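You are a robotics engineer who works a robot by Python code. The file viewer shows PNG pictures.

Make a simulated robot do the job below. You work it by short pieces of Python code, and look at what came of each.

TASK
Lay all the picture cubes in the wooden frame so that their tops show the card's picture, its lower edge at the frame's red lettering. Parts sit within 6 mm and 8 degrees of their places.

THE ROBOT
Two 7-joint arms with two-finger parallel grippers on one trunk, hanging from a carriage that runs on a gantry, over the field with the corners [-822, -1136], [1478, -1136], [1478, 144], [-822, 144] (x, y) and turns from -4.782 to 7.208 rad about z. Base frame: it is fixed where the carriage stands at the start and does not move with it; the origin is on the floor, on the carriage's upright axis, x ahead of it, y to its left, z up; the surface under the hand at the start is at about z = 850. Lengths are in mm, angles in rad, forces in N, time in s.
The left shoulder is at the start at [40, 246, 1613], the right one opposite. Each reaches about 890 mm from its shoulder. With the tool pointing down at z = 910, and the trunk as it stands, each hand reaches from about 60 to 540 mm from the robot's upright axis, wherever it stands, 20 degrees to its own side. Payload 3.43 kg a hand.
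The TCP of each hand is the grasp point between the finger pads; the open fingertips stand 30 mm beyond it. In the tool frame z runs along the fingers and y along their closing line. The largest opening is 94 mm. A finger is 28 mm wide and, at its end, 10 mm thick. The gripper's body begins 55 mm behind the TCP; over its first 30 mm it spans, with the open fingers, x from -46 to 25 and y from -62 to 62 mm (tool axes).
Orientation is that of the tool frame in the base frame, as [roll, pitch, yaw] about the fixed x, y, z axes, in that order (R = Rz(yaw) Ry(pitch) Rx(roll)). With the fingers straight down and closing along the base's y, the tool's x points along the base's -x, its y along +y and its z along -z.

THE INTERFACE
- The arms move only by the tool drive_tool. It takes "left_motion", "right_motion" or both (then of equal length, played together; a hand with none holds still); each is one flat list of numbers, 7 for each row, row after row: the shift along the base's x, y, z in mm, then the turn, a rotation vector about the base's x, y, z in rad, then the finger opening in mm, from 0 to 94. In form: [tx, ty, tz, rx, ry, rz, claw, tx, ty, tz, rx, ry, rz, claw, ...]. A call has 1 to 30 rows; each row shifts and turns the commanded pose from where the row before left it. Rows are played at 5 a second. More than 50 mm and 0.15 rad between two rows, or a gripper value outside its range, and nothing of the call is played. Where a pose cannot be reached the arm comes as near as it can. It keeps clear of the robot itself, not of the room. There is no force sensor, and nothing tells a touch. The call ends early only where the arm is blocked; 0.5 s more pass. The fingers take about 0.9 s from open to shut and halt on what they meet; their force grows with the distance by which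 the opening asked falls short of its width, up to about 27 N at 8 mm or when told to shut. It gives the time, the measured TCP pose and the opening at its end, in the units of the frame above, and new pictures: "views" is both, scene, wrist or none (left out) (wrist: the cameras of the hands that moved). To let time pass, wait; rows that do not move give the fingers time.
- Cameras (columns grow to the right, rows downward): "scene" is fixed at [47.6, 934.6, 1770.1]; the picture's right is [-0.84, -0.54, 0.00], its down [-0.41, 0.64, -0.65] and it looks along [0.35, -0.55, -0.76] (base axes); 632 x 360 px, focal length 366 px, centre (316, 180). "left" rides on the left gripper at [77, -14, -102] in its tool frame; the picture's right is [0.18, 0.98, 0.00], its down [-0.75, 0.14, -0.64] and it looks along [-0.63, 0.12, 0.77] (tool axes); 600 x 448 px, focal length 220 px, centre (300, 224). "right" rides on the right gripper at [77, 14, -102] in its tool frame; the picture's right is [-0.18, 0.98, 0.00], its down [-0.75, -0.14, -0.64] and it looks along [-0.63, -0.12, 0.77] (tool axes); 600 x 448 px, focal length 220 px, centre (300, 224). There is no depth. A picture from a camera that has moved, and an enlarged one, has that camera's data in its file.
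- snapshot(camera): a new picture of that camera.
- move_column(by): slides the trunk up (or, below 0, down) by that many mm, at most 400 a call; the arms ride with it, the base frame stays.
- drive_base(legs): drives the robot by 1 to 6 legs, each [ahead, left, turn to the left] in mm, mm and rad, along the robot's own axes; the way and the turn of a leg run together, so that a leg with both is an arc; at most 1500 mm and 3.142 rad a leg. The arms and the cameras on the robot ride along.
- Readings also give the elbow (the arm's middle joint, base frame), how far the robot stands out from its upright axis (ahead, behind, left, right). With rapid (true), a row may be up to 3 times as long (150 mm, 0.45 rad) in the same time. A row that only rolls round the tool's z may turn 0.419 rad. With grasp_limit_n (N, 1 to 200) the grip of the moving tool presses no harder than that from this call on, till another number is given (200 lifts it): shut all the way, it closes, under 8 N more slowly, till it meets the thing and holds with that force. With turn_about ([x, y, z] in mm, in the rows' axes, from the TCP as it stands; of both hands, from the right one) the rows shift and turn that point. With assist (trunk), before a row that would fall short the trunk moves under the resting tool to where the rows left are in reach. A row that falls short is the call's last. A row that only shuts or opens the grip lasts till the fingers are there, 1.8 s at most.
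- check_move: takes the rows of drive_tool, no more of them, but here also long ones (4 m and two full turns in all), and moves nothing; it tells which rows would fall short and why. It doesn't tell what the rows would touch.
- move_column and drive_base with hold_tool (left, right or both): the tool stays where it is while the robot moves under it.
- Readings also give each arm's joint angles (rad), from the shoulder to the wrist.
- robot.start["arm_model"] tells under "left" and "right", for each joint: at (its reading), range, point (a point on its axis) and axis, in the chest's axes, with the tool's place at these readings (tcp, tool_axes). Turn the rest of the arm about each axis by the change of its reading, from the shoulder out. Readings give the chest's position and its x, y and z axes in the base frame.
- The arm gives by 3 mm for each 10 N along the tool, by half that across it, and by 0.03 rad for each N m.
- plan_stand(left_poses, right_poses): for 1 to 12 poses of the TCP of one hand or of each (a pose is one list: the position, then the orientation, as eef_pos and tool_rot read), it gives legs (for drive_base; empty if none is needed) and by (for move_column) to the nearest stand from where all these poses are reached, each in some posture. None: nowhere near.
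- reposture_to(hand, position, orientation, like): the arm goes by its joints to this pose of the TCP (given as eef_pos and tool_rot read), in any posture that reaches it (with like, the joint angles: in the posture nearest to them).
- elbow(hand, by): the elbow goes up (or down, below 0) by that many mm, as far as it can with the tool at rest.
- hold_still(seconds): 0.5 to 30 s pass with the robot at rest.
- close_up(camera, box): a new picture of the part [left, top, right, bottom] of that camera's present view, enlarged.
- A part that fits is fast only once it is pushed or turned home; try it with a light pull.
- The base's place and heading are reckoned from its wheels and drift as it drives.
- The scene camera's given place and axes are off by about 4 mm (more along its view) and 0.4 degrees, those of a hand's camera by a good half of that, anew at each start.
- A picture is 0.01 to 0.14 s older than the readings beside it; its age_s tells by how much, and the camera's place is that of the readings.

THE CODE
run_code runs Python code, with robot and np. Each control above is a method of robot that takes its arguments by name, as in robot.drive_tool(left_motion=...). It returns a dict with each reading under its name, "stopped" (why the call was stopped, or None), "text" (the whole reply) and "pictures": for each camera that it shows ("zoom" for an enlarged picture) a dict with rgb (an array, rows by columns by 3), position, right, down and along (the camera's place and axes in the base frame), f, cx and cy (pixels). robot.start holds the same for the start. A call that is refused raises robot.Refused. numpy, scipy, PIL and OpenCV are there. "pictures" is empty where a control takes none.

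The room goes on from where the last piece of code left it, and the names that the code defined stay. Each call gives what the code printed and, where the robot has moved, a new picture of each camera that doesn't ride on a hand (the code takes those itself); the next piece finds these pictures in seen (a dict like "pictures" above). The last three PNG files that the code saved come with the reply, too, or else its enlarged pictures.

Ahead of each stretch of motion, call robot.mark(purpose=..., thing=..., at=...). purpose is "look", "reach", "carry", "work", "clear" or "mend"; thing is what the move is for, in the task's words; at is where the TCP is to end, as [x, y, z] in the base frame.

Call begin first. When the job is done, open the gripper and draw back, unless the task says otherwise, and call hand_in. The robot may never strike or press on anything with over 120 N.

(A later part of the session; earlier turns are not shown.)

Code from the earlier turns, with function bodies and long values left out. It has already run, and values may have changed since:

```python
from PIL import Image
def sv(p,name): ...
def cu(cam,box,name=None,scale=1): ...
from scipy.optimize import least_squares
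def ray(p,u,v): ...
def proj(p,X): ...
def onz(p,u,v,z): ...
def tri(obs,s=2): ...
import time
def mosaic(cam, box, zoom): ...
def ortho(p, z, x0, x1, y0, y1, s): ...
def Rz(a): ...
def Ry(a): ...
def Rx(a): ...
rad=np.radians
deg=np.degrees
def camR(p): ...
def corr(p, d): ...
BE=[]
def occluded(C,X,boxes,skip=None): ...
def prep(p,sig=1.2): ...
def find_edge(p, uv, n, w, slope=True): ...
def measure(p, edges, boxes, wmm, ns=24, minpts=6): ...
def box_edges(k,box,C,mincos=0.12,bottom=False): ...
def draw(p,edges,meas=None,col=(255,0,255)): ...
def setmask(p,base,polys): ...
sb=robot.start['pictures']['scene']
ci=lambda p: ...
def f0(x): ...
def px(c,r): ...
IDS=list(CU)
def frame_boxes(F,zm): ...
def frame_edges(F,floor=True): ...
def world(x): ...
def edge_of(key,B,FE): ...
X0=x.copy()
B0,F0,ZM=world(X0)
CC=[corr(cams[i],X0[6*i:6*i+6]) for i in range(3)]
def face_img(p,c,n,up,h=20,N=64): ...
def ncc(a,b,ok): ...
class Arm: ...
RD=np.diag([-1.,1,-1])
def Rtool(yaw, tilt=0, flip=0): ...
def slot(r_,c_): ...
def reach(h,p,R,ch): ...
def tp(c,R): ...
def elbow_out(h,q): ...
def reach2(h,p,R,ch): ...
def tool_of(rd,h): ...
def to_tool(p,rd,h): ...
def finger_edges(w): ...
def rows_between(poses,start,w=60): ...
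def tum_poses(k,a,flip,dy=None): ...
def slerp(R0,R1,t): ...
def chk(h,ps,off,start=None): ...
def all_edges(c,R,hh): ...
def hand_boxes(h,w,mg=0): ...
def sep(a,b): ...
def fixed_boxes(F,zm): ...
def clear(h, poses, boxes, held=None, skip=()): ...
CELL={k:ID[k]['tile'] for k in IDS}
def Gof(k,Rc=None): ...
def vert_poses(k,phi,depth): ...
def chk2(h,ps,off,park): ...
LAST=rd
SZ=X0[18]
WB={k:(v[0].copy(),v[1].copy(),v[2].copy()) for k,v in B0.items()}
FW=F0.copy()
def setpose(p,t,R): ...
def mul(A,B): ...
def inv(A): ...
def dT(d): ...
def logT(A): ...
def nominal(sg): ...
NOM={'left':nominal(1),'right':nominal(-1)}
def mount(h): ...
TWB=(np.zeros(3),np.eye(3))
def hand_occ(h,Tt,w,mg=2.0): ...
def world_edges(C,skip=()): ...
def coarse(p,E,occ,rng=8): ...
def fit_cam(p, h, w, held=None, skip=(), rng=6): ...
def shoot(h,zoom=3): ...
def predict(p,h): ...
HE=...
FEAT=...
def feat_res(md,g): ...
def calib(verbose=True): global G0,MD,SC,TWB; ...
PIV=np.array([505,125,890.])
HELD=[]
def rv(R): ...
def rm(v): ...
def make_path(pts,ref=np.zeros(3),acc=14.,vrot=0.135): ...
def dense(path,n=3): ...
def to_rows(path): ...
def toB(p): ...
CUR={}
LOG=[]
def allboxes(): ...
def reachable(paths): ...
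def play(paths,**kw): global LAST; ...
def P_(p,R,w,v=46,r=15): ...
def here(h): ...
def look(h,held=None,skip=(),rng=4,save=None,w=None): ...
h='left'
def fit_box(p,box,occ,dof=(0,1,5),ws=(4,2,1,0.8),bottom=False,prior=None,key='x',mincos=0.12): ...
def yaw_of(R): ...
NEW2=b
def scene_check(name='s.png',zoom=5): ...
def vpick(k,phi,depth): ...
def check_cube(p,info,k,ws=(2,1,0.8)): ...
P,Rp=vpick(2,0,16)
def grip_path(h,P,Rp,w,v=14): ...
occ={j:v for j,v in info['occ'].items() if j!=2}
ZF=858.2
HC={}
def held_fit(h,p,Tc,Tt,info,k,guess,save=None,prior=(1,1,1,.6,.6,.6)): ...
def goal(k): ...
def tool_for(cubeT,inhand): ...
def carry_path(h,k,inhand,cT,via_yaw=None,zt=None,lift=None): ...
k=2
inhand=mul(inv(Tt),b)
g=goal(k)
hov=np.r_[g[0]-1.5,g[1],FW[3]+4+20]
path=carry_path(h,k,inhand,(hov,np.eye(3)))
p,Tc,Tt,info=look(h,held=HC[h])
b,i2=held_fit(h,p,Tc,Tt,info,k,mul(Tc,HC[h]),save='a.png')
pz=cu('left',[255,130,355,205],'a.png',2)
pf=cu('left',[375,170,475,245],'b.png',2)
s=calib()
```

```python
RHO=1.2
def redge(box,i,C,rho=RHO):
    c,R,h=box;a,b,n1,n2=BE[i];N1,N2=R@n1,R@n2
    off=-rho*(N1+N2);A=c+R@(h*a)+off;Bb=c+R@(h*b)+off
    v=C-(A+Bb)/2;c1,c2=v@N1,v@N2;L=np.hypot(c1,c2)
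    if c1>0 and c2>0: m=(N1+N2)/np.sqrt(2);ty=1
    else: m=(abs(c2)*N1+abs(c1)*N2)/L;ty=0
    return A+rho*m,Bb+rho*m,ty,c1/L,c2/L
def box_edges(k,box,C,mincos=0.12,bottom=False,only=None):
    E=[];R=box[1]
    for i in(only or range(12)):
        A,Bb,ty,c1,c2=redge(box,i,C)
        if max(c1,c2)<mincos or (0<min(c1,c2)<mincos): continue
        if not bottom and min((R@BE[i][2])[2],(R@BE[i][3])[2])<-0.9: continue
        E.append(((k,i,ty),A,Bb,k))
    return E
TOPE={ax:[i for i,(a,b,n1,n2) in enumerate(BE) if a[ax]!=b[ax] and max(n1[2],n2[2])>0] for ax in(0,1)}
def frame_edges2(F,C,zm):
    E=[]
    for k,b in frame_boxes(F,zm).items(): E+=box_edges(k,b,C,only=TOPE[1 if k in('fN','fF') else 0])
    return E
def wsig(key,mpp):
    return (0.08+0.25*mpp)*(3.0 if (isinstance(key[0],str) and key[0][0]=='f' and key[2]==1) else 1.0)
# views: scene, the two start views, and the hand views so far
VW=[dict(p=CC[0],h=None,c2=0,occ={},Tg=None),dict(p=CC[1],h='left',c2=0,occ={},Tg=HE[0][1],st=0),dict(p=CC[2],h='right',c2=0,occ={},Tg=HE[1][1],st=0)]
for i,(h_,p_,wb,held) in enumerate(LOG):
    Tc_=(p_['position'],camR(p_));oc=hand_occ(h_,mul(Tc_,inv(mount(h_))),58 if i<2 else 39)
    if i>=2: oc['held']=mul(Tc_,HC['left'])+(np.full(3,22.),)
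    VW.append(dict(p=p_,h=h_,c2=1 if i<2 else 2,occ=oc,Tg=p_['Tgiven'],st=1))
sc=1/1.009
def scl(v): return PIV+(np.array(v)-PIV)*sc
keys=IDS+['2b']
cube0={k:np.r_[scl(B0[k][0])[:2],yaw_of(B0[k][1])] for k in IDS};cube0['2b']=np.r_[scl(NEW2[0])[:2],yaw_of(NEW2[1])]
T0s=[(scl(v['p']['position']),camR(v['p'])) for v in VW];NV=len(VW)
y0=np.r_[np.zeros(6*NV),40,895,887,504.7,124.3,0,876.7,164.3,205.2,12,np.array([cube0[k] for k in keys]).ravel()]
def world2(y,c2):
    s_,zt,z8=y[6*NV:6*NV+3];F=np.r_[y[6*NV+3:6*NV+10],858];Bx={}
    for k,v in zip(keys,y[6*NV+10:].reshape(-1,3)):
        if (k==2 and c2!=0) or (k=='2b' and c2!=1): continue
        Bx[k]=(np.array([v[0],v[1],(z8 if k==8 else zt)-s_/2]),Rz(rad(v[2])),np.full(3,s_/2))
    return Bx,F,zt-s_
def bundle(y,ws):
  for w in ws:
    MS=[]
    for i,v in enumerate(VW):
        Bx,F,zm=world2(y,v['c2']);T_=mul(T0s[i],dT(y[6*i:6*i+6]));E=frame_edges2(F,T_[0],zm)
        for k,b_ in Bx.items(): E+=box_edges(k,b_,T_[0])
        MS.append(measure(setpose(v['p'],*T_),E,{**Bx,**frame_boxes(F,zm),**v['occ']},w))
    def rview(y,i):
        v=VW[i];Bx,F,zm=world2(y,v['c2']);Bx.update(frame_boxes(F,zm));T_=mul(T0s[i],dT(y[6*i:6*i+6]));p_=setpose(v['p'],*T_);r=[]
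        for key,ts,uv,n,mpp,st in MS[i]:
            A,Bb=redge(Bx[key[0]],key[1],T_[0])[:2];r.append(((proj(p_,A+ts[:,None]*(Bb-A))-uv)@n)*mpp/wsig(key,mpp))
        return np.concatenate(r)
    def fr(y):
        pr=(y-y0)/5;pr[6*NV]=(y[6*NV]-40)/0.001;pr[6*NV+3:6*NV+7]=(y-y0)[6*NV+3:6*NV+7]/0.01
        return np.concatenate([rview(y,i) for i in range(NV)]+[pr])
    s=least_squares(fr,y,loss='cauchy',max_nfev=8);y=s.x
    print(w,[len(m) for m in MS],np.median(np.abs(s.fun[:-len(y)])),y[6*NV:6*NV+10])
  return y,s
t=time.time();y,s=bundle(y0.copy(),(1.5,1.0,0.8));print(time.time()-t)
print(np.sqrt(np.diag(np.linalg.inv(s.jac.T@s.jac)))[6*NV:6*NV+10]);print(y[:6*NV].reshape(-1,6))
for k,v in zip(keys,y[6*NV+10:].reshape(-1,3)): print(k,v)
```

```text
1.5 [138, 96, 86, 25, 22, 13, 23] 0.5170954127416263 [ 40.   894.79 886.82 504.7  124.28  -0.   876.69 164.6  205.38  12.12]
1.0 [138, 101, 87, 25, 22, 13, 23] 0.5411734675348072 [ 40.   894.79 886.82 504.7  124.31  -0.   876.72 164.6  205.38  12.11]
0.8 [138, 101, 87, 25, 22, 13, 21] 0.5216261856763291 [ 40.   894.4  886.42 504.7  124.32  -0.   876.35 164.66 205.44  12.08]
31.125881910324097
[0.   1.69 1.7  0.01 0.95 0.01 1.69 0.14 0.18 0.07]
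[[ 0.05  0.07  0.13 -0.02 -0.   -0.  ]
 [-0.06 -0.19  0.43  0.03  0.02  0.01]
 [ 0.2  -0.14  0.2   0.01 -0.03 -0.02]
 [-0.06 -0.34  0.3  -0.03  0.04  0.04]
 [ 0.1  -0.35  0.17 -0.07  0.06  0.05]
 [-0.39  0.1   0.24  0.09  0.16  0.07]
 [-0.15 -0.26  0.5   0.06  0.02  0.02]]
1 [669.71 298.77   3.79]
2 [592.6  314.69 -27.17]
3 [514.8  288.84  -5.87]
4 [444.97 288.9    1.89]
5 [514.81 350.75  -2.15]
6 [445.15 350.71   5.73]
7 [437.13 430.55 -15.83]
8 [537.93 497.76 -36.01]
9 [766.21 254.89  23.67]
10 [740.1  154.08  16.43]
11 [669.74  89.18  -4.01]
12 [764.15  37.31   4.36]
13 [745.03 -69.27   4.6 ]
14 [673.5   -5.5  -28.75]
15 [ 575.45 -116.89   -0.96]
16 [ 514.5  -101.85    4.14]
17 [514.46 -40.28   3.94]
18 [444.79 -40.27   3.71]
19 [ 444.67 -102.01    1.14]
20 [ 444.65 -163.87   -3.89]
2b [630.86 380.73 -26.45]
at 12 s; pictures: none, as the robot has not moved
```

```python
Bx,FW,ZM=world2(y,0);SZ=40.;ZT=y[6*NV+1];ZF=ZM+3.3
for k in list(WB):
    c,R,hh=Bx[k];WB[k]=(c,R@np.round(B0[k][1].T@Gof(k).T),hh)
TV=[mul(T0s[i],dT(y[6*i:6*i+6])) for i in range(NV)]
SCN=logT(mul(inv((np.array(sb['position'],float),camR(sb))),TV[0]))
cv_=np.diag(np.array([.3,.3,.3,.08,.08,.05])**2)
HE=[(v['h'],v['Tg'],TV[i],cv_,v['st']) for i,v in enumerate(VW) if v['h']]+[(e[0],e[1],(scl(e[2][0]),e[2][1]),e[3],1) for e in HE[2:4]]
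def world_edges(C,skip=()):
    E=frame_edges2(FW,C,ZM)
    for k,b in WB.items():
        if k not in skip: E+=box_edges(k,b,C)
    return E
def fit_cam(p,h,w,held=None,skip=(),rng=6):
    T0=(np.array(p['position']),camR(p));Tc=T0
    def ctx(Tc):
        Tt=mul(Tc,inv(mount(h)));occ={**{k:b for k,b in WB.items() if k not in skip},**frame_boxes(FW,ZM),**hand_occ(h,Tt,w)}
        if held is not None:
            c,R=mul(Tc,held);occ['held']=(c,R,np.full(3,SZ/2+1.5))
        return world_edges(Tc[0],skip),occ
    prep(p)
    if rng:
        E,occ=ctx(Tc);Tc=(Tc[0]+coarse(p,E,occ,rng),Tc[1])
    for wm in(2.0,1.1,0.7):
        E,occ=ctx(Tc);M=measure(setpose(p,*Tc),E,occ,wm);ED={e[0]:e[1:3] for e in E}
        X=np.vstack([ED[m[0]][0]+m[1][:,None]*(ED[m[0]][1]-ED[m[0]][0]) for m in M]);UV=np.vstack([m[2] for m in M])
        N=np.vstack([np.tile(m[3]*m[4],(len(m[1]),1)) for m in M]);sg=np.concatenate([np.full(len(m[1]),wsig(m[0],m[4])+0.04) for m in M])
        def f(d):
            T_=mul(Tc,dT(d));r=((proj(setpose(p,*T_),X)-UV)*N).sum(1)/sg
            return np.r_[r,logT(mul(inv(T0),T_))/[3,3,3,.2,.2,.2]]
        s=least_squares(f,np.zeros(6),loss='cauchy' if wm<1.5 else 'soft_l1');Tc=mul(Tc,dT(s.x))
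    res=s.fun[:-6]*sg;cov=np.linalg.inv(s.jac.T@s.jac)
    own=np.concatenate([[str(m[0][0])]*len(m[1]) for m in M])
    bad={o:round(float(np.median(np.abs(res[own==o]))),2) for o in set(own) if np.median(np.abs(res[own==o]))>0.3}
    return Tc,dict(n=len(M),med=float(np.median(np.abs(res))),sd=np.sqrt(np.diag(cov)),cov=cov,M=M,E=E,occ=occ,bad=bad)
def fit_box(p,box,occ,dof=(0,1,5),ws=(4,2,1,0.8),bottom=False,prior=None,key='x',mincos=0.12):
    c,R,hh=box;c0,R0=c,R;dof=list(dof);prep(p)
    for wm in ws:
        E=box_edges(key,(c,R,hh),p['position'],bottom=bottom,mincos=mincos);M=measure(p,E,occ,wm);ED={e[0]:e[1:3] for e in E}
        if len(M)<2: return None,dict(n=len(M),M=M,E=E)
        L=(np.vstack([ED[m[0]][0]+m[1][:,None]*(ED[m[0]][1]-ED[m[0]][0]) for m in M])-c)@R;UV=np.vstack([m[2] for m in M]);N=np.vstack([np.tile(m[3]*m[4],(len(m[1]),1)) for m in M])
        def ap(x):
            d=np.zeros(6);d[dof]=x;return c+d[:3],rm(rad(d[3:]))@R
        def f(x):
            c_,R_=ap(x);r=((proj(p,c_+L@R_.T)-UV)*N).sum(1)/0.12
            return np.r_[r,(np.r_[c_-c0,deg(rv(R_@R0.T))]/(prior if prior is not None else np.full(6,10.)))[dof]]
        s=least_squares(f,np.zeros(len(dof)),loss='cauchy' if wm<1.5 else 'soft_l1');c,R=ap(s.x)
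    return (c,R,hh),dict(n=len(M),M=M,E=box_edges(key,(c,R,hh),p['position'],bottom=bottom,mincos=mincos),med=float(np.median(np.abs(s.fun[:-len(dof)])))*0.12,sd=np.sqrt(np.diag(np.linalg.inv(s.jac.T@s.jac))))
def look(h,held=None,skip=(),rng=3,save=None,w=None,zoom=4):
    p=shoot(h,zoom) if zoom==3 else mosaic(h,[0,0,600,305],zoom);p['Tgiven']=(np.array(p['position'],float),camR(p))
    q=predict(p,h);Tc,info=fit_cam(q,h,LAST[h+'_width'] if w is None else w,held=held,skip=skip,rng=rng)
    HE.append((h,p['Tgiven'],Tc,info['cov'],1));Tt=mul(Tc,inv(mount(h)))
    print('look: seen-aim',Tt[0]-CUR[h][0],deg(rv(Tt[1]@CUR[h][1].T)),'seen-reading',Tt[0]-mul(mul(TWB,p['Tgiven']),inv(NOM[h]))[0],'n',info['n'],'med %.2f'%info['med'],info['bad'] or '')
    p=setpose(q,*Tc)
    if save: savep(p,info['E'],info['M'],save)
    LOG.append((h,{k:v for k,v in p.items() if k not in('sm','gm')},dict(WB),held))
    return p,Tc,Tt,info
def savep(p,E,M,name):
    im=Image.fromarray(draw(p,E,M));im.resize((1400,int(im.height*1400/im.width)),Image.LANCZOS).save(name)
# the held cube again, from the picture at the grasp
pg=setpose(VW[5]['p'],*TV[5]);Ttg=mul(TV[5],inv(mount('left')))
bg,i2=fit_box(pg,(np.r_[y[-3:-1],ZT-20],Rz(rad(y[-1])),np.full(3,20.)),hand_occ('left',Ttg,40.6,0.3),ws=(2,1,.8),bottom=True)
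HC['left']=mul(inv(TV[5]),bg[:2]);HELD=[('left',HC['left'])];print(i2['med'])
s=calib()
p,Tc,Tt,info=look(h,held=HC[h]);HE.pop()
b,i2=held_fit(h,p,Tc,Tt,info,2,mul(Tc,HC[h]))
cT=mul(Tc,HC[h]);print('cube',cT[0],deg(rv(cT[1])))
CUR[h]=Tt;inhand=mul(inv(Tt),cT)
XN,XF,YR,YL=FW[0]-FW[4]/2,FW[0]+FW[4]/2,FW[1]-FW[5]/2,FW[1]+FW[5]/2
g=np.array([XF-20.3,YR+101.7,ZF+20]);I3=np.eye(3)
path=make_path([here(h),P_(*tool_for((np.r_[cT[0][0],g[1],FW[3]+20-5],I3),inhand),0,v=8,r=3),P_(*tool_for((g+[0,0,5],I3),inhand),0,v=8,r=3),P_(*tool_for((g,I3),inhand),0,v=5)],ref=inhand[0],acc=6)
print(g,len(path),clear(h,dense(path),allboxes(),held=inhand)[:5])
play({h:path})
p,Tc,Tt,info=look(h,held=HC[h])
b,i2=held_fit(h,p,Tc,Tt,info,2,mul(Tc,HC[h]),save='a.png');print(b[0]-g,deg(rv(b[1])))
```

```text
0.06060663461619579
MD {'left': array([ 0.56, -0.07, -0.11,  0.18, -0.1 ,  0.15]), 'right': array([ 1.44, -0.26,  4.16,  0.06, -0.16, -0.01])} G [ 23.38 -62.29  21.53  39.21  13.44  29.51] W [ 1.33 -1.31 -2.22 -0.05 -0.04  0.05 -0.14  0.25 -0.04] scale -0.0002 cost 19.4 103
look: seen-aim [-0.72 -1.96 -1.05] [0.09 0.03 0.06] seen-reading [ 0.2   0.48 -0.01] n 21 med 0.05 
held: moved [-0.17 -0.11  0.08] [-0.1  -0.31 -0.37] n 7 med 0.03 in tool [ 1.   -0.04 32.27]
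cube [564.27 122.31 900.21] [-0.06  0.05 -0.  ]
[566.73 123.3  877.7 ] 6 [(0.3, 'held', 'fF'), (3.3, 'held', 'mat'), (5.5, 'tip-1', 'fF'), (5.5, 'tip1', 'fF'), (11.3, 'held', 'table')]
left t 13.3 rows 5 reading-aim [-0.14 -0.92  4.04] [ 0.13  0.02 -0.16] w 39.2 q [-0.202, -0.038, -0.672, 1.302, 0.375, -1.141, 0.316]
look: seen-aim [-0.26  0.08  4.7 ] [-0.03  0.08 -0.02] seen-reading [0.37 0.62 0.4 ] n 13 med 0.09 
held: moved [-0.58 -0.01  1.79] [-0.03 -0.33 -0.2 ] n 6 med 0.02 in tool [ 1.41  0.07 30.56]
[-0.88  0.06  6.49] [-0.06 -0.25 -0.22]
at 13 s; pictures: scene
```

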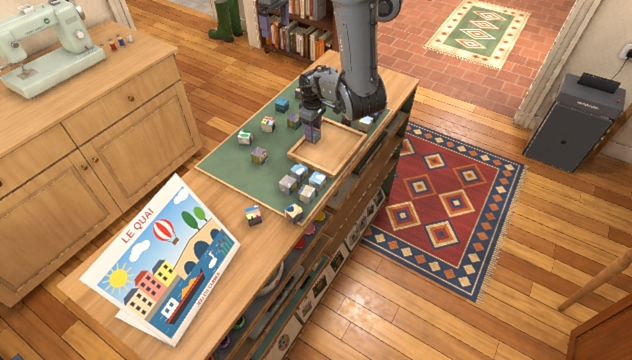

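```python
savep(p,info['E']+i2['E'],info['M']+i2['M'],'a.png')
Th=TV[6];pfw=setpose(pf,*Th)
o,d=ray(pfw,378/2,432/2)
for z in(858,861,864,866): print(z,o+d*(z-o[2])/d[2],'corner',XF,YL)
print('cube bottom',b[0][2]-20,'mat',ZM,'wall top',FW[3])
```

```text
858 [591.19 233.03 858.  ] corner 587.0300963720603 227.0444644503345
861 [589.44 230.92 861.  ] corner 587.0300963720603 227.0444644503345
864 [587.7  228.81 864.  ] corner 587.0300963720603 227.0444644503345
866 [586.53 227.4  866.  ] corner 587.0300963720603 227.0444644503345
cube bottom 864.1943916660914 mat 854.3998707064842 wall top 876.3543471549896
at 13 s; pictures: a.png
```

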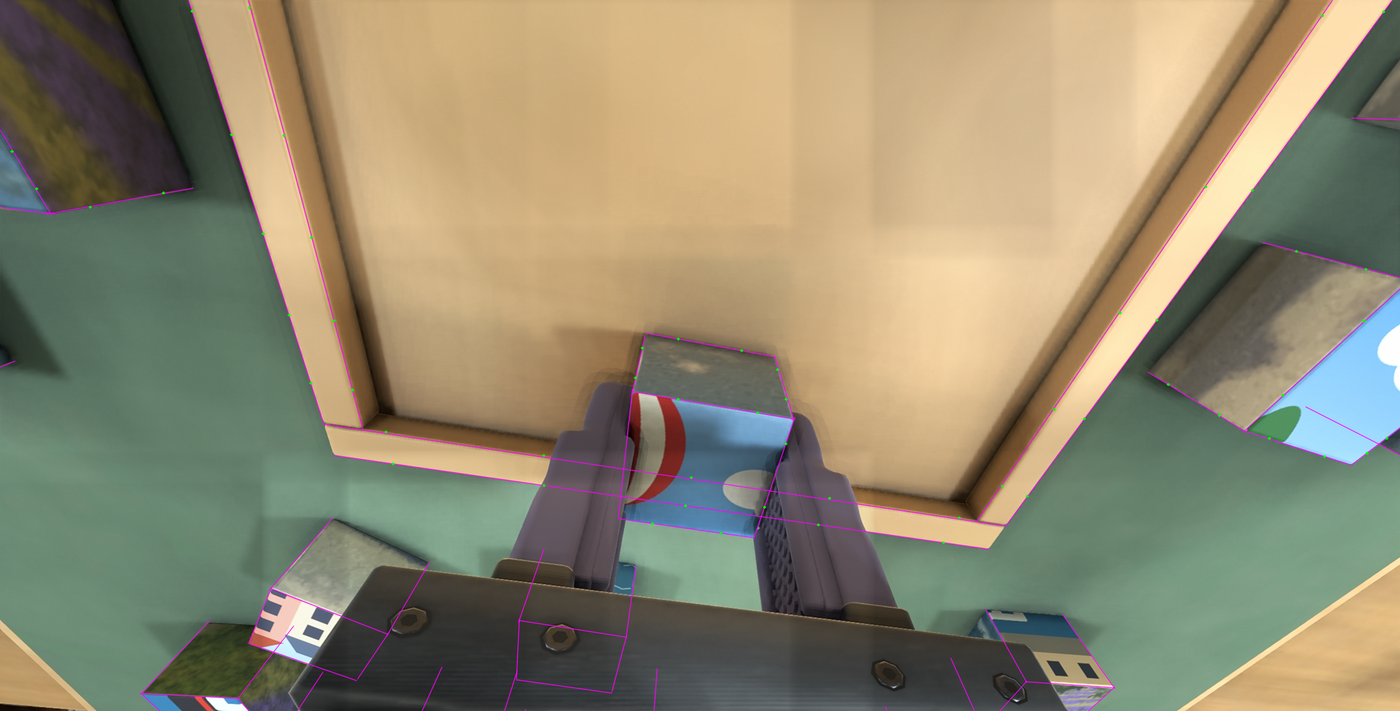

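```python
ZF=864.3
def fixed_boxes(F,zm,_f=fixed_boxes):
    d=_f(F,zm);d['floor']=(np.array([F[0],F[1],ZF-5]),Rz(rad(F[2])),np.array([F[4]/2,F[5]/2,5.]));return d
def slot(r_,c_): return np.array([FW[0]+(1.5-r_)*41.1,FW[1]+(2-c_)*41.1,ZF+20])
PLACED=[]
def seat(k,c,R):
    WB[k]=(np.r_[c[:2],ZF+20],Rz(rad(yaw_of(R))),np.full(3,20.))
    if k not in PLACED: PLACED.append(k)
seat(2,b[0],b[1])
def release(h,k,name,w=50,up=None,pre=0):
    p0,R0=CUR[h];p0=p0+[0,0,pre]
    tipz=min((p0+R0@[sx*14,0,30])[2] for sx in(-1,1));up=up or ZF+40+10-tipz
    path=([(CUR[h][0],R0,0.)] if pre else [])+[(p0,R0,0.)]+make_path([P_(p0,R0,w),P_(p0+[0,0,up],R0,w,v=25)])
    n0=2 if pre else 1
    c_=clear(h,dense(path[n0:]),allboxes())[:3];print('release',c_)
    robot.mark(purpose='clear',thing='picture cube (%s)'%name,at=toB(path[-1][0]))
    play({h:path})
def tpick(k,a=45,ox=-7,oz=6):
    c,R,_=WB[k];n=R[:,2];yw=deg(np.arctan2(-n[1],-n[0]));Rp=Rtool(yw,a)
    return c+Rz(rad(yw))@[ox,0,oz]-30*Rp[:,2],Rp
def reach_path(h,P,Rp,w,hov,zt=None,via=None):
    # the fingertips run on the lines
    ref=np.array([0,0,30.]);p0,R0=CUR[h];t0=p0+R0@ref;t1=P+Rp@ref
    zt=zt or max(t1[2]+hov+12,ZF+40+26)
    def at(t,R,**kw): return P_(t-R@ref,R,w,**kw)
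    pts=[here(h)]
    d=t1[:2]-t0[:2];L=np.linalg.norm(d)
    if zt>t0[2]+3: pts.append(at(np.r_[t0[:2]+d*min(0.15,20/L),zt],R0,r=14))
    for v in(via or []): pts.append(at(np.array(v[0],float),v[1],r=40))
    pts.append(at(np.r_[t1[:2],zt],Rp,r=max(2,min(20,zt-t1[2]-hov-1))));pts.append(at(t1+[0,0,hov],Rp,v=25))
    return make_path(pts,ref=ref)
CUR[h]=(Tt[0]-[0,0,4.7],Tt[1])
release(h,2,'cloud and balloon',pre=4.7)
k=11;P,Rp=tpick(k)
path=reach_path(h,P,Rp,56,32)
print(len(path),clear(h,dense(path),allboxes())[:5],reachable({h:path}))
print(clear(h,[(P,Rp,50)],allboxes())[:6])
```

```text
release [(4.9, 'tip1', 2), (5.0, 'tip-1', 2), (6.4, 'fin-1', 2)]
left t 15.5 rows 6 reading-aim [-0.51  0.03 -0.77] [ 0.05 -0.06 -0.15] w 50.0 q [-0.222, 0.007, -0.719, 1.429, 0.429, -1.232, 0.304]
12 [(8.1, 'tip-1', 11), (8.1, 'tip1', 11), (10.0, 'tip-1', 2), (11.1, 'tip1', 2), (29.2, 'tip-1', 14)] every row is in reach
[(5.0, 'tip-1', 11), (5.0, 'tip1', 11), (6.9, 'fin-1', 11), (6.9, 'fin1', 11), (16.1, 'tip-1', 'mat'), (16.1, 'tip1', 'mat')]
at 16 s; pictures: scene
```

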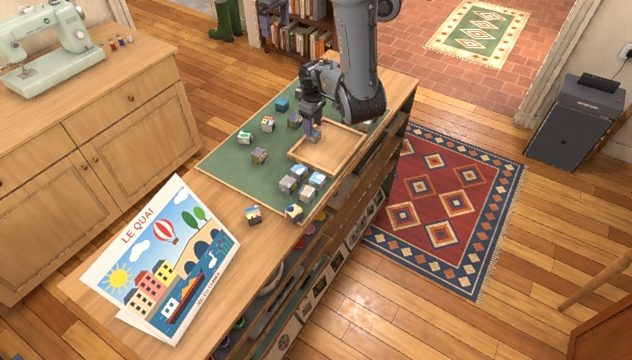

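```python
def after(h,k):
    p,Tc,Tt,info=look(h,skip=(k,),rng=2)
    b=check_cube(p,info,k)
    if b is not None: seat(k,b[0],b[1])
    c=WB[k][0];print('placed',k,CELL[k],c[:2],'yaw %.2f'%yaw_of(WB[k][1]),'off grid',(c-slot(*CELL[k]))[:2],'walls far %.1f near %.1f left %.1f right %.1f'%(XF-c[0]-20,c[0]-20-XN,YL-c[1]-20,c[1]-20-YR))
    CUR[h]=Tt
    return p,Tc,Tt,info
after(h,2)
path=reach_path(h,P,Rp,56,30)
robot.mark(purpose='reach',thing='picture cube (boat stern)',at=toB(P))
play({h:path})
p,Tc,Tt,info=look(h,save='a.png')
b=check_cube(p,info,11)
```

```text
look: seen-aim [-0.14  0.45 -0.16] [-0.05 -0.03  0.04] seen-reading [0.09 0.35 0.29] n 25 med 0.08 
cube 2 shift [-0.87 -0.05] yaw 0.02 n 6 of 6 med 0.11 sd [0.11 0.08 0.3 ]
placed 2 (0, 2) [564.97 123.31] yaw -0.19 off grid [-1.38 -1.01] walls far 2.1 near 122.6 left 83.7 right 81.7
left t 18.0 rows 11 reading-aim [ 0.57 -1.83 -0.14] [ 0.38 -0.05 -0.11] w 56.4 q [-0.08, 0.017, -1.11, 1.072, 0.789, -0.394, 0.468]
look: seen-aim [-1.25 -0.84 -1.51] [ 0.31 -0.03 -0.13] seen-reading [-1.49 -0.28 -1.72] n 45 med 0.15 {np.str_('10'): 0.47}
cube 11 shift [ 0.51 -0.  ] yaw -0.09 n 6 of 6 med 0.07 sd [0.24 0.11 0.45]
at 18 s; pictures: scene, a.png
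```

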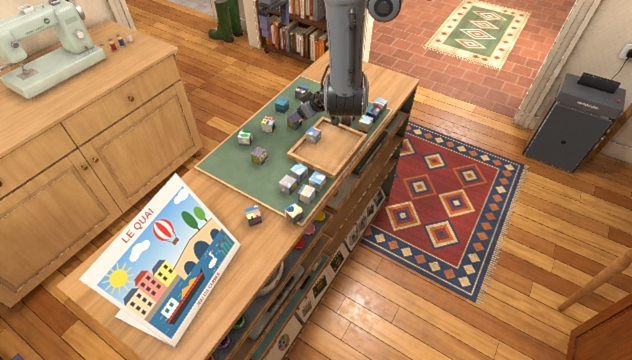

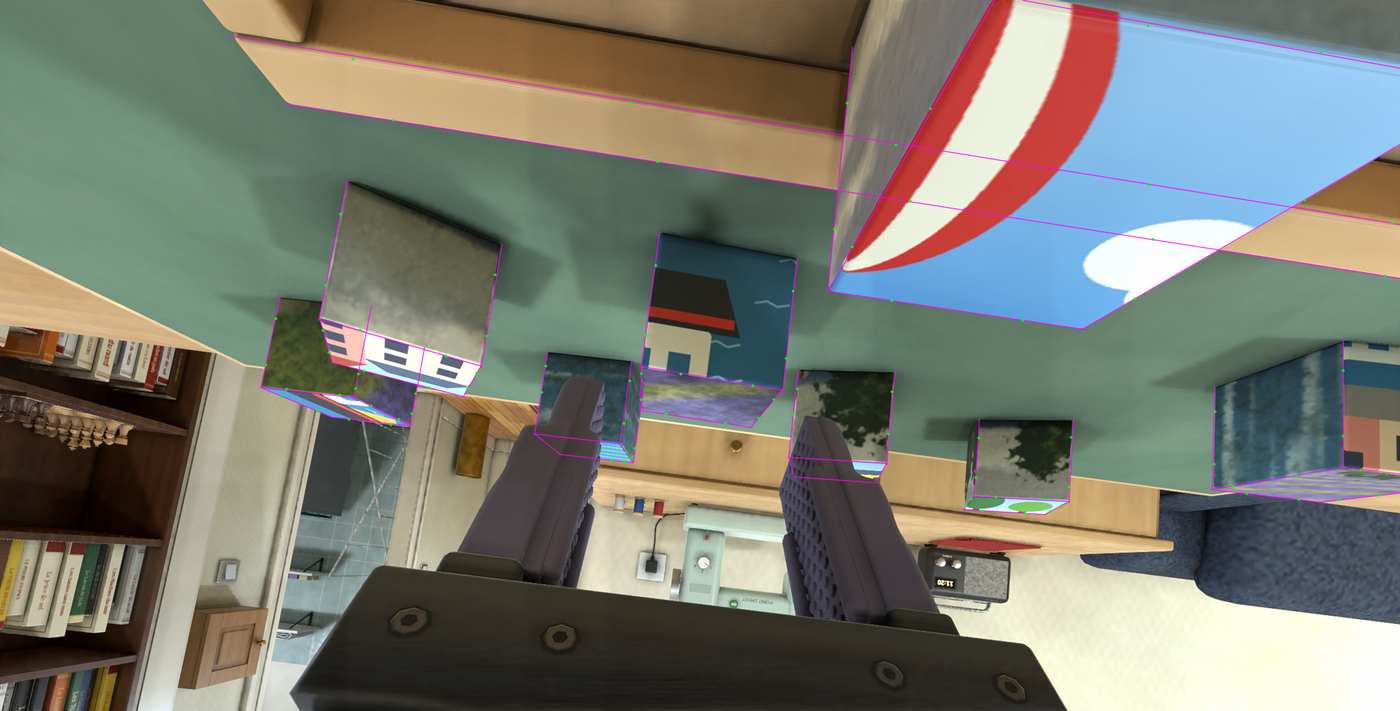

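```python
s=calib();print(s.fun[-21:])
Tt=mul(Tc,inv(mount(h)));CUR[h]=Tt
def grip(h,k,P,Rp,w=50,force=18,save=None):
    path=grip_path(h,P,Rp,w)
    c_=clear(h,dense(path[:-1]),allboxes());print('grip',c_[:6])
    assert c_==[] or c_[0][0]>1.5
    play({h:path},grasp_limit_n=force)
    p,Tc,Tt,info=look(h,skip=(k,),rng=2)
    occ={j:v for j,v in info['occ'].items() if j!=k};occ.update(hand_occ(h,Tt,LAST[h+'_width']+1.5,0.3))
    b,i2=fit_box(p,WB[k],occ,ws=(2,1,0.8),bottom=True)
    HC[h]=mul(inv(Tc),b[:2]);ih=mul(inv(Tt),b[:2])
    print('gripped: cube moved',(b[0]-WB[k][0])[:2],'%.2f'%deg(rv(b[1]@WB[k][1].T))[2],'n',i2['n'],'med %.2f'%i2['med'],'in tool',ih[0],'width',LAST[h+'_width'])
    if save: savep(p,info['E']+i2['E'],info['M']+i2['M'],save)
    if i2['n']>=5 and i2['med']<0.12: HELD.append((h,HC[h]))
    CUR[h]=Tt;WB[k]=b
    assert 36.5<LAST[h+'_width']<41
    return ih
P,Rp=tpick(11)
inhand=grip(h,11,P,Rp,force=24,save='a.png')
g=np.array([XN+20.3,YL-20.3,ZF+20]);hov=np.r_[g[:2]+[2,-2],FW[3]+4+20]
path=carry_path(h,11,inhand,(hov,I3))
print(g,len(path),clear(h,dense(path),allboxes(),held=inhand,skip=(11,))[:7],reachable({h:path}))
print(clear(h,[tool_for((g,I3),inhand)+(48,)],allboxes(),skip=(11,))[:5])
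```

```text
MD {'left': array([ 0.57,  0.27, -1.05,  0.14, -0.09,  0.14]), 'right': array([ 1.4 ,  0.13,  3.27,  0.05, -0.14, -0.02])} G [ 23.57 -63.17  21.58  39.29  13.47  29.02] W [ 1.33 -1.24 -2.99 -0.05 -0.03  0.04 -0.17  0.5  -0.05] scale -0.0004 cost 24.8 121
[ 0.72  1.1   0.05 -0.29  0.17  0.03  0.48  0.61 -0.14  0.06 -0.15 -0.   -0.36 -3.15 -1.36 -0.56 -0.13  0.15  0.29 -0.3   0.06]
grip [(5.0, 'tip-1', 11), (5.0, 'tip1', 11), (6.9, 'fin-1', 11), (6.9, 'fin1', 11), (16.1, 'tip-1', 'mat'), (16.1, 'tip1', 'mat')]
left t 20.2 rows 5 reading-aim [-0.61 -0.46  0.93] [-0.18 -0.34 -0.15] w 39.1 q [-0.056, -0.04, -1.087, 0.897, 0.749, -0.295, 0.545]
look: seen-aim [-1.4   0.33 -0.36] [-0.2  -0.28 -0.05] seen-reading [-1.25 -0.46 -0.61] n 27 med 0.11 
gripped: cube moved [-0.01  0.18] -0.29 n 6 med 0.07 in tool [-1.74  0.05 39.93] width 39.1
[442.67 206.74 884.3 ] 20 [(0.0, 'held', 'mat'), (4.0, 'held', 'fN'), (4.0, 'held', 'fL'), (8.0, 'held', 'table'), (15.7, 'held', 2), (15.8, 'tip-1', 'mat'), (15.8, 'tip1', 'mat')] every row is in reach
[(6.5, 'tip1', 'fL'), (16.1, 'body', 2), (18.3, 'tip-1', 'floor'), (18.5, 'tip1', 'floor'), (22.4, 'fin1', 4)]
at 20 s; pictures: scene, a.png
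```

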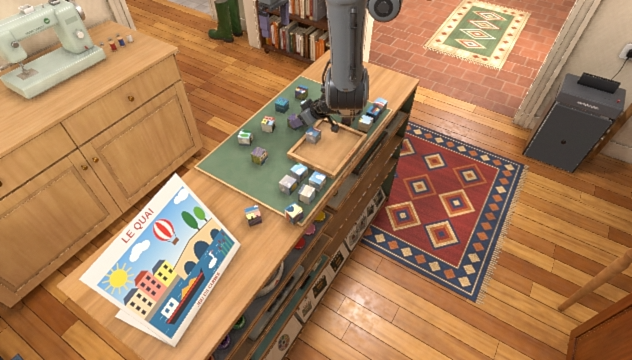

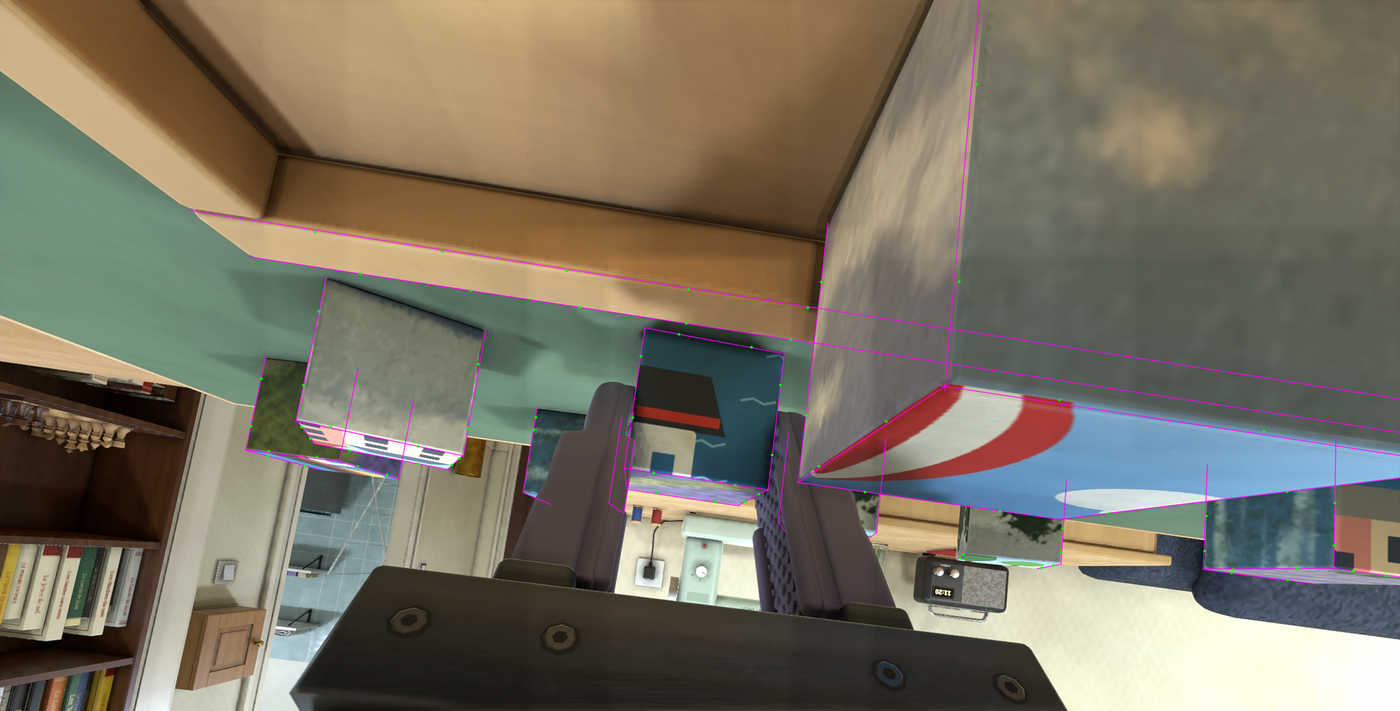

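```python
NAME={1:'beige house foot',2:'cloud and balloon',3:'right cloud',4:'left cloud',5:'sun',6:'basket and bridge top',7:'left arch',8:'pink and yellow house foot',9:'trees',10:'pink and yellow house',11:'boat stern',12:'reeds',13:'boat middle',14:'beige house',15:'right arch',16:'swan',17:'middle arch',18:'basket and sky',19:'boat bow',20:'balloon'}
def carry(h,k,inhand,hov,g,save=None,R=I3,mingap=2.5,**kw):
    path=carry_path(h,k,inhand,(hov,R),**kw)
    c_=[c for c in clear(h,dense(path),allboxes(),held=inhand,skip=(k,)) if not(c[1]=='held' and c[2] in('mat','table'))]
    txt=reachable({h:path});print('carry',len(path),c_[:6],txt)
    assert txt=='every row is in reach' and c_[0][0]>mingap
    robot.mark(purpose='carry',thing='picture cube (%s)'%NAME[k],at=toB(tool_for((g,R),inhand)[0]))
    play({h:path});del WB[k]
    return hover_look(h,k,hov,save)
def hover_look(h,k,aim,save=None):
    p,Tc,Tt,info=look(h,held=HC[h])
    cT=mul(Tc,HC[h]);b,i2=held_fit(h,p,Tc,Tt,info,k,cT)
    if save: savep(p,info['E']+i2['E'],info['M']+i2['M'],save)
    print('cube - aim',cT[0]-aim,deg(rv(cT[1])),'| refit',b[0]-aim,deg(rv(b[1])))
    CUR[h]=Tt
    return p,Tc,Tt,info,cT,b
p,Tc,Tt,info,cT,b=carry(h,11,inhand,hov,g,save='a.png')
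```

```text
carry 20 [(4.0, 'held', 'fN'), (4.0, 'held', 'fL'), (15.7, 'held', 2), (15.8, 'tip-1', 'mat'), (15.8, 'tip1', 'mat'), (16.1, 'held', 'floor')] every row is in reach
left t 25.1 rows 19 reading-aim [1.26 1.3  0.88] [ 0.21  0.19 -0.37] w 39.1 q [-0.202, -0.14, -0.192, 1.199, -0.061, -1.796, 0.304]
look: seen-aim [2.2  0.28 1.93] [ 0.35  0.13 -0.15] seen-reading [ 0.95 -0.71  0.21] n 24 med 0.10 {np.str_('fN'): 0.34}
held: moved [-0.09 -0.09  0.28] [-0.09  0.3  -0.02] n 5 med 0.05 in tool [-1.48 -0.04 39.8 ]
cube - aim [2.13 0.53 1.99] [ 0.35  0.13 -0.15] | refit [2.04 0.44 2.27] [ 0.26  0.44 -0.18]
at 25 s; pictures: scene, a.png
```

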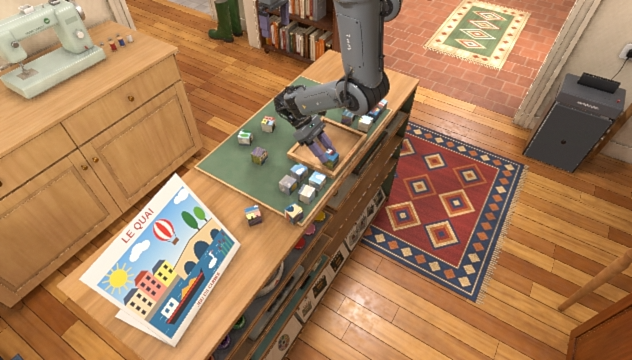

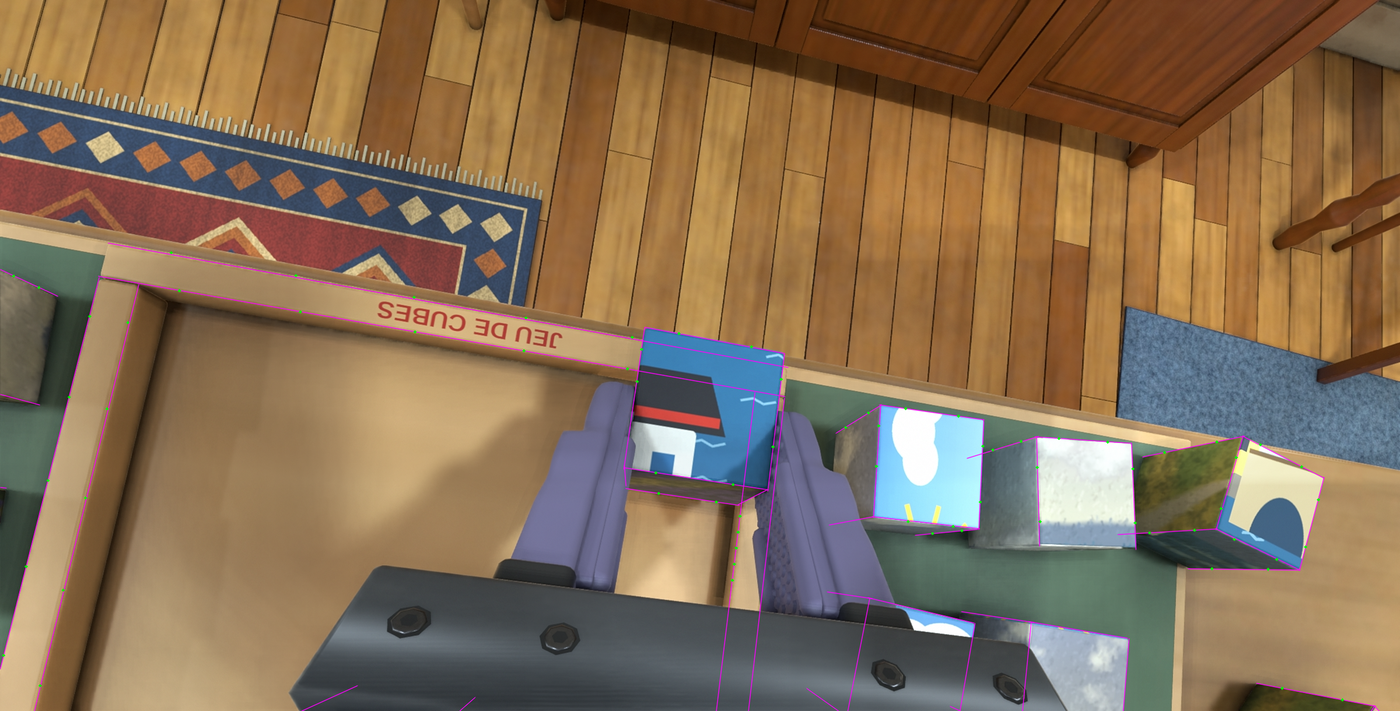

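```python
def set_down(h,k,cT,g,enter,zin,save=None,zend=None,R=I3,top=None):
    """enter: xy at which the cube passes down to bottom height zin; then it slides to g and goes down."""
    inhand=mul(inv(CUR[h]),cT);zend=g[2] if zend is None else zend
    T_=lambda c,**kw: P_(*tool_for((np.array(c,float),R),inhand),0,**kw)
    pts=[here(h)]
    if top is not None: pts.append(T_(np.r_[enter,top+20],v=4,r=1))
    pts+=[T_(np.r_[enter,zin+20],v=9,r=2)]
    z2=max(zend+2.0,min(zin+20-1,zend+4))
    if np.linalg.norm(np.array(enter)-g[:2])>0.3: pts.append(T_(np.r_[g[:2],z2],v=9 if zin+20-z2>8 else 4,r=1.5))
    pts.append(T_(np.r_[g[:2],zend],v=5))
    path=make_path(pts,ref=inhand[0],acc=6)
    c_=clear(h,dense(path),allboxes(),held=inhand);print('down',len(path),c_[:7])
    assert all(c[0]>0.5 for c in c_ if c[1]!='held')
    play({h:path})
    p,Tc,Tt,info,cT,b=hover_look(h,k,np.r_[g[:2],zend],save)
    return p,Tc,Tt,info,cT,b
p,Tc,Tt,info,cT,b=set_down(h,11,cT,g,g[:2]+[2.5,-2],FW[3]-4,save='a.png')
```

```text
down 6 [(-0.0, 'held', 'floor'), (0.3, 'held', 'fN'), (0.3, 'held', 'fL'), (9.8, 'tip1', 'fL'), (9.9, 'held', 'mat'), (16.1, 'body', 2), (17.9, 'held', 'table')]
left t 26.4 rows 5 reading-aim [-1.93 -0.41 -1.57] [-0.23 -0.16 -0.16] w 39.1 q [-0.178, -0.14, -0.183, 1.115, -0.063, -1.731, 0.295]
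look: seen-aim [ 0.35 -0.77 -0.35] [-0.05 -0.19 -0.13] seen-reading [ 1.64 -0.18  0.9 ] n 22 med 0.06 
held: moved [-0.18  0.04  0.48] [ 0.83  0.72 -0.22] n 6 med 0.03 in tool [-1.27  0.1  39.72]
cube - aim [ 0.45 -0.74 -0.43] [-0.05 -0.19 -0.13] | refit [ 0.26 -0.7   0.04] [ 0.78  0.53 -0.36]
at 26 s; pictures: scene, a.png
```

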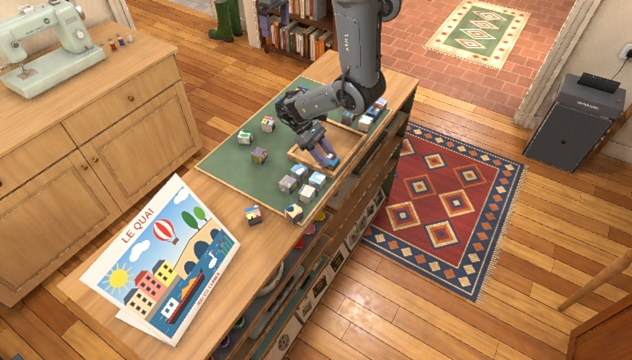

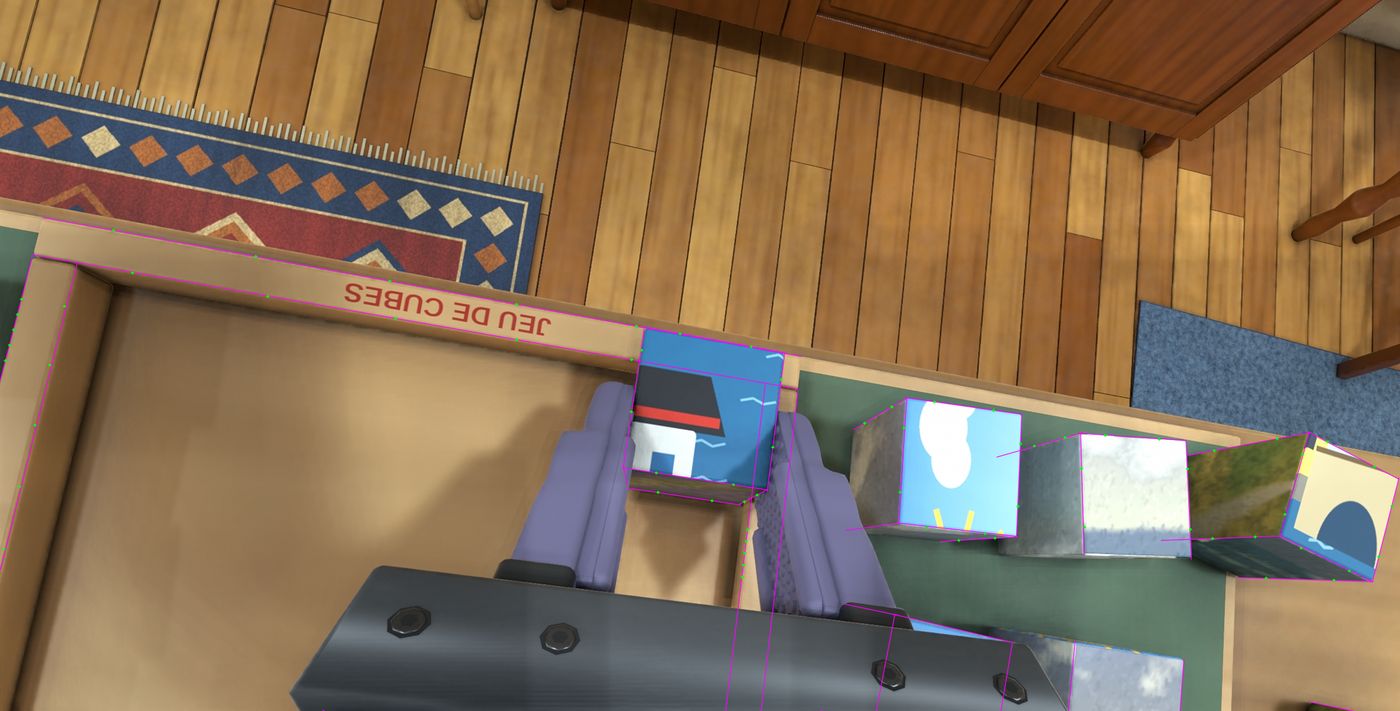

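```python
seat(11,b[0],cT[1])
release(h,11,NAME[11])
p,Tc,Tt,info=after(h,11)
s=calib()
CUR[h]=mul(Tc,inv(mount(h)))
for a,ox,oz in((45,-7,6),(43,-7,8),(42,-6,9)):
    P,Rp=tpick(1,a,ox,oz);print(a,clear(h,[(P,Rp,50)],allboxes(),skip=(1,))[:4])
    P,Rp=tpick(5,a,ox,oz);print('  5',clear(h,[(P,Rp,50)],allboxes(),skip=(5,))[:5])
```

```text
release [(4.8, 'tip1', 11), (5.0, 'tip-1', 11), (6.1, 'tip1', 'fL')]
left t 28.2 rows 5 reading-aim [-2.29  0.59 -1.57] [-0.22 -0.03 -0.05] w 49.7 q [-0.244, -0.134, -0.194, 1.281, -0.065, -1.829, 0.3]
look: seen-aim [-0.4   1.03 -1.04] [-0.05 -0.05 -0.04] seen-reading [ 0.95  0.09 -0.51] n 25 med 0.09 {np.str_('17'): 0.61}
cube 11 shift [ 0.2  -0.04] yaw 0.12 n 6 of 6 med 0.06 sd [0.07 0.08 0.3 ]
placed 11 (3, 0) [443.13 206.01] yaw -0.01 off grid [ 0.08 -0.52] walls far 123.9 near 0.8 left 1.0 right 164.4
MD {'left': array([ 0.58,  0.69, -2.2 ,  0.1 , -0.08,  0.14]), 'right': array([ 1.38,  0.57,  2.19,  0.03, -0.12, -0.02])} G [ 23.72 -64.18  21.66  39.46  13.54  28.3 ] W [ 1.3  -1.18 -3.94 -0.05 -0.01  0.03 -0.03  0.36 -0.05] scale -0.0004 cost 31.2 148
45 [(7.1, 'cam', 3), (15.5, 'cam', 4), (16.1, 'tip-1', 'mat'), (16.1, 'tip1', 'mat')]
  5 [(4.8, 'fin-1', 4), (5.1, 'tip-1', 3), (5.8, 'fin-1', 6), (7.8, 'fin1', 6), (9.4, 'fin-1', 3)]
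43 [(14.3, 'cam', 3), (18.5, 'tip-1', 'mat'), (18.5, 'tip1', 'mat'), (20.4, 'cam', 4)]
  5 [(5.1, 'tip-1', 3), (6.3, 'fin-1', 6), (7.5, 'fin-1', 4), (10.6, 'fin1', 6), (10.8, 'fin-1', 3)]
42 [(17.9, 'cam', 3), (19.6, 'tip-1', 'mat'), (19.6, 'tip1', 'mat'), (25.0, 'cam', 4)]
  5 [(5.1, 'tip-1', 3), (8.2, 'fin-1', 6), (9.6, 'fin-1', 4), (10.8, 'fin-1', 3), (12.7, 'fin1', 6)]
at 28 s; pictures: scene, 391_zoom.png, 392_zoom.png, 393_zoom.png
```

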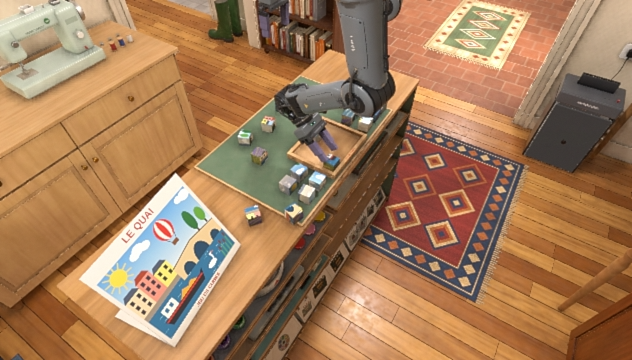

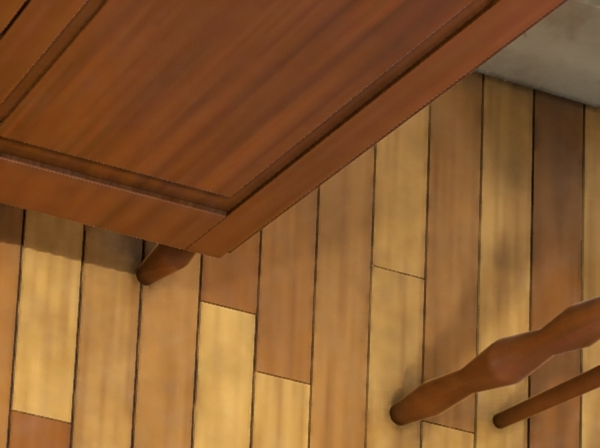

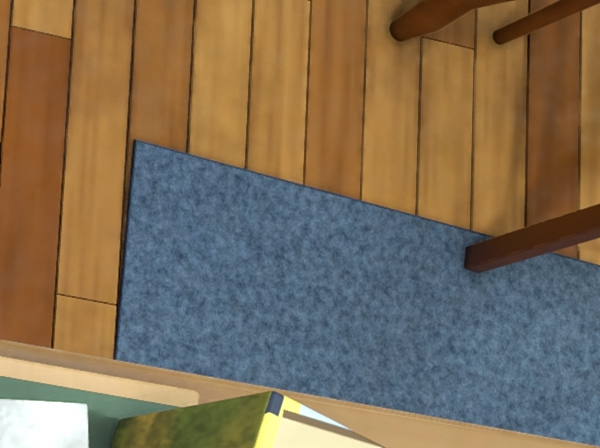

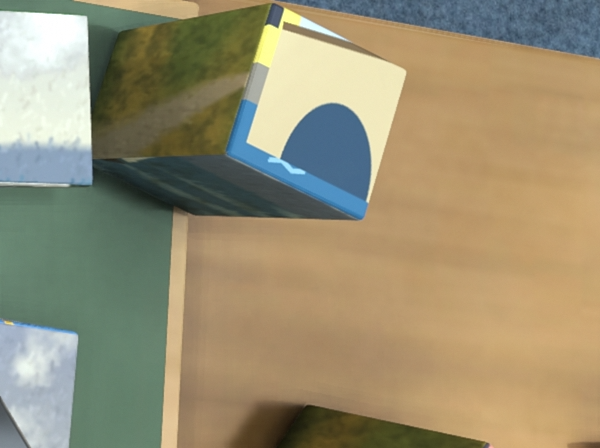

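```python
def feat_res(md,g):
    xs,zs,ya,yb,tw,tz=g;r=[]
    for h_,(P,w,sc_,tc) in FEAT.items():
        q=setpose(P,*mul(NOM[h_],dT(md[h_])))
        for y_,uv in zip((-yb,-ya,ya,yb),sc_):
            if uv: r+=list((proj(q,[xs,y_,zs])-uv)/2.0)
        for (sy,sx),uv in tc.items(): r+=list((proj(q,[sx*tw,sy*w/2,tz])-uv)/2.5)
    return np.r_[r,(tw-13.3)/0.7,(tz-29.0)/1.2,(xs-25)/3,(zs+63)/10]
s=calib();CUR[h]=mul(Tc,inv(mount(h)))
def approach(h,k,P,Rp,w=56,hov=28,save='a.png',other=None,**kw):
    path=reach_path(h,P,Rp,w,hov,**kw)
    c_=clear(h,dense(path),allboxes());paths={h:path}
    if other: paths[other[0]]=other[1](len(path))
    txt=reachable(paths);print('reach',len(path),c_[:5],txt)
    assert txt=='every row is in reach' and (not c_ or c_[0][0]>3)
    robot.mark(purpose='reach',thing='picture cube (%s)'%NAME[k],at=toB(P))
    play(paths)
    p,Tc,Tt,info=look(h,save=save)
    b=check_cube(p,info,k);CUR[h]=Tt
    assert b is not None and np.linalg.norm(b[0]-WB[k][0])<1.6
    WB[k]=b
    return p,Tc,Tt,info
k=1;P,Rp=tpick(1,45,-7,8.5)
approach(h,k,P,Rp)
P,Rp=tpick(1,45,-7,8.5)
inhand=grip(h,k,P,Rp,force=24,save='b.png')
```

```text
MD {'left': array([ 0.58,  0.9 , -2.25,  0.1 , -0.09,  0.14]), 'right': array([ 1.39,  0.78,  2.12,  0.02, -0.13, -0.02])} G [ 23.67 -64.42  21.64  39.4   13.54  27.75] W [ 1.1  -1.12 -4.08 -0.05 -0.01  0.03 -0.01  0.31 -0.04] scale -0.0003 cost 29.4 148
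reach 18 [(7.8, 'tip-1', 11), (7.9, 'tip1', 11), (8.0, 'tip-1', 1), (8.0, 'tip1', 1), (22.2, 'tip1', 4)] every row is in reach
left t 31.9 rows 17 reading-aim [ 1.86 -1.43  0.51] [-0.15  0.58 -0.22] w 56.0 q [-0.307, 0.361, -0.74, 1.424, 0.565, -0.351, 0.518]
look: seen-aim [ 0.55 -0.81  0.87] [-0.15  0.63 -0.  ] seen-reading [ 0.29 -0.09  0.58] n 23 med 0.07 
cube 1 shift [ 0.29 -0.05] yaw -0.37 n 6 of 6 med 0.06 sd [0.36 0.11 0.44]
grip [(5.0, 'tip-1', 1), (5.0, 'tip1', 1), (8.7, 'fin-1', 1), (8.7, 'fin1', 1), (9.6, 'cam', 3), (15.7, 'cam', 4)]
left t 33.4 rows 5 reading-aim [ 0.88 -1.59 -0.89] [ 0.04 -0.38 -0.18] w 39.1 q [-0.267, 0.311, -0.742, 1.271, 0.552, -0.251, 0.55]
look: seen-aim [ 0.96 -0.03 -0.37] [-0.06 -0.3  -0.23] seen-reading [ 1.14 -0.19 -0.27] n 12 med 0.10 
gripped: cube moved [1.72 0.18] 0.02 n 6 med 0.09 in tool [ 0.46  0.32 41.24] width 39.1
at 33 s; pictures: scene, a.png, b.png
```

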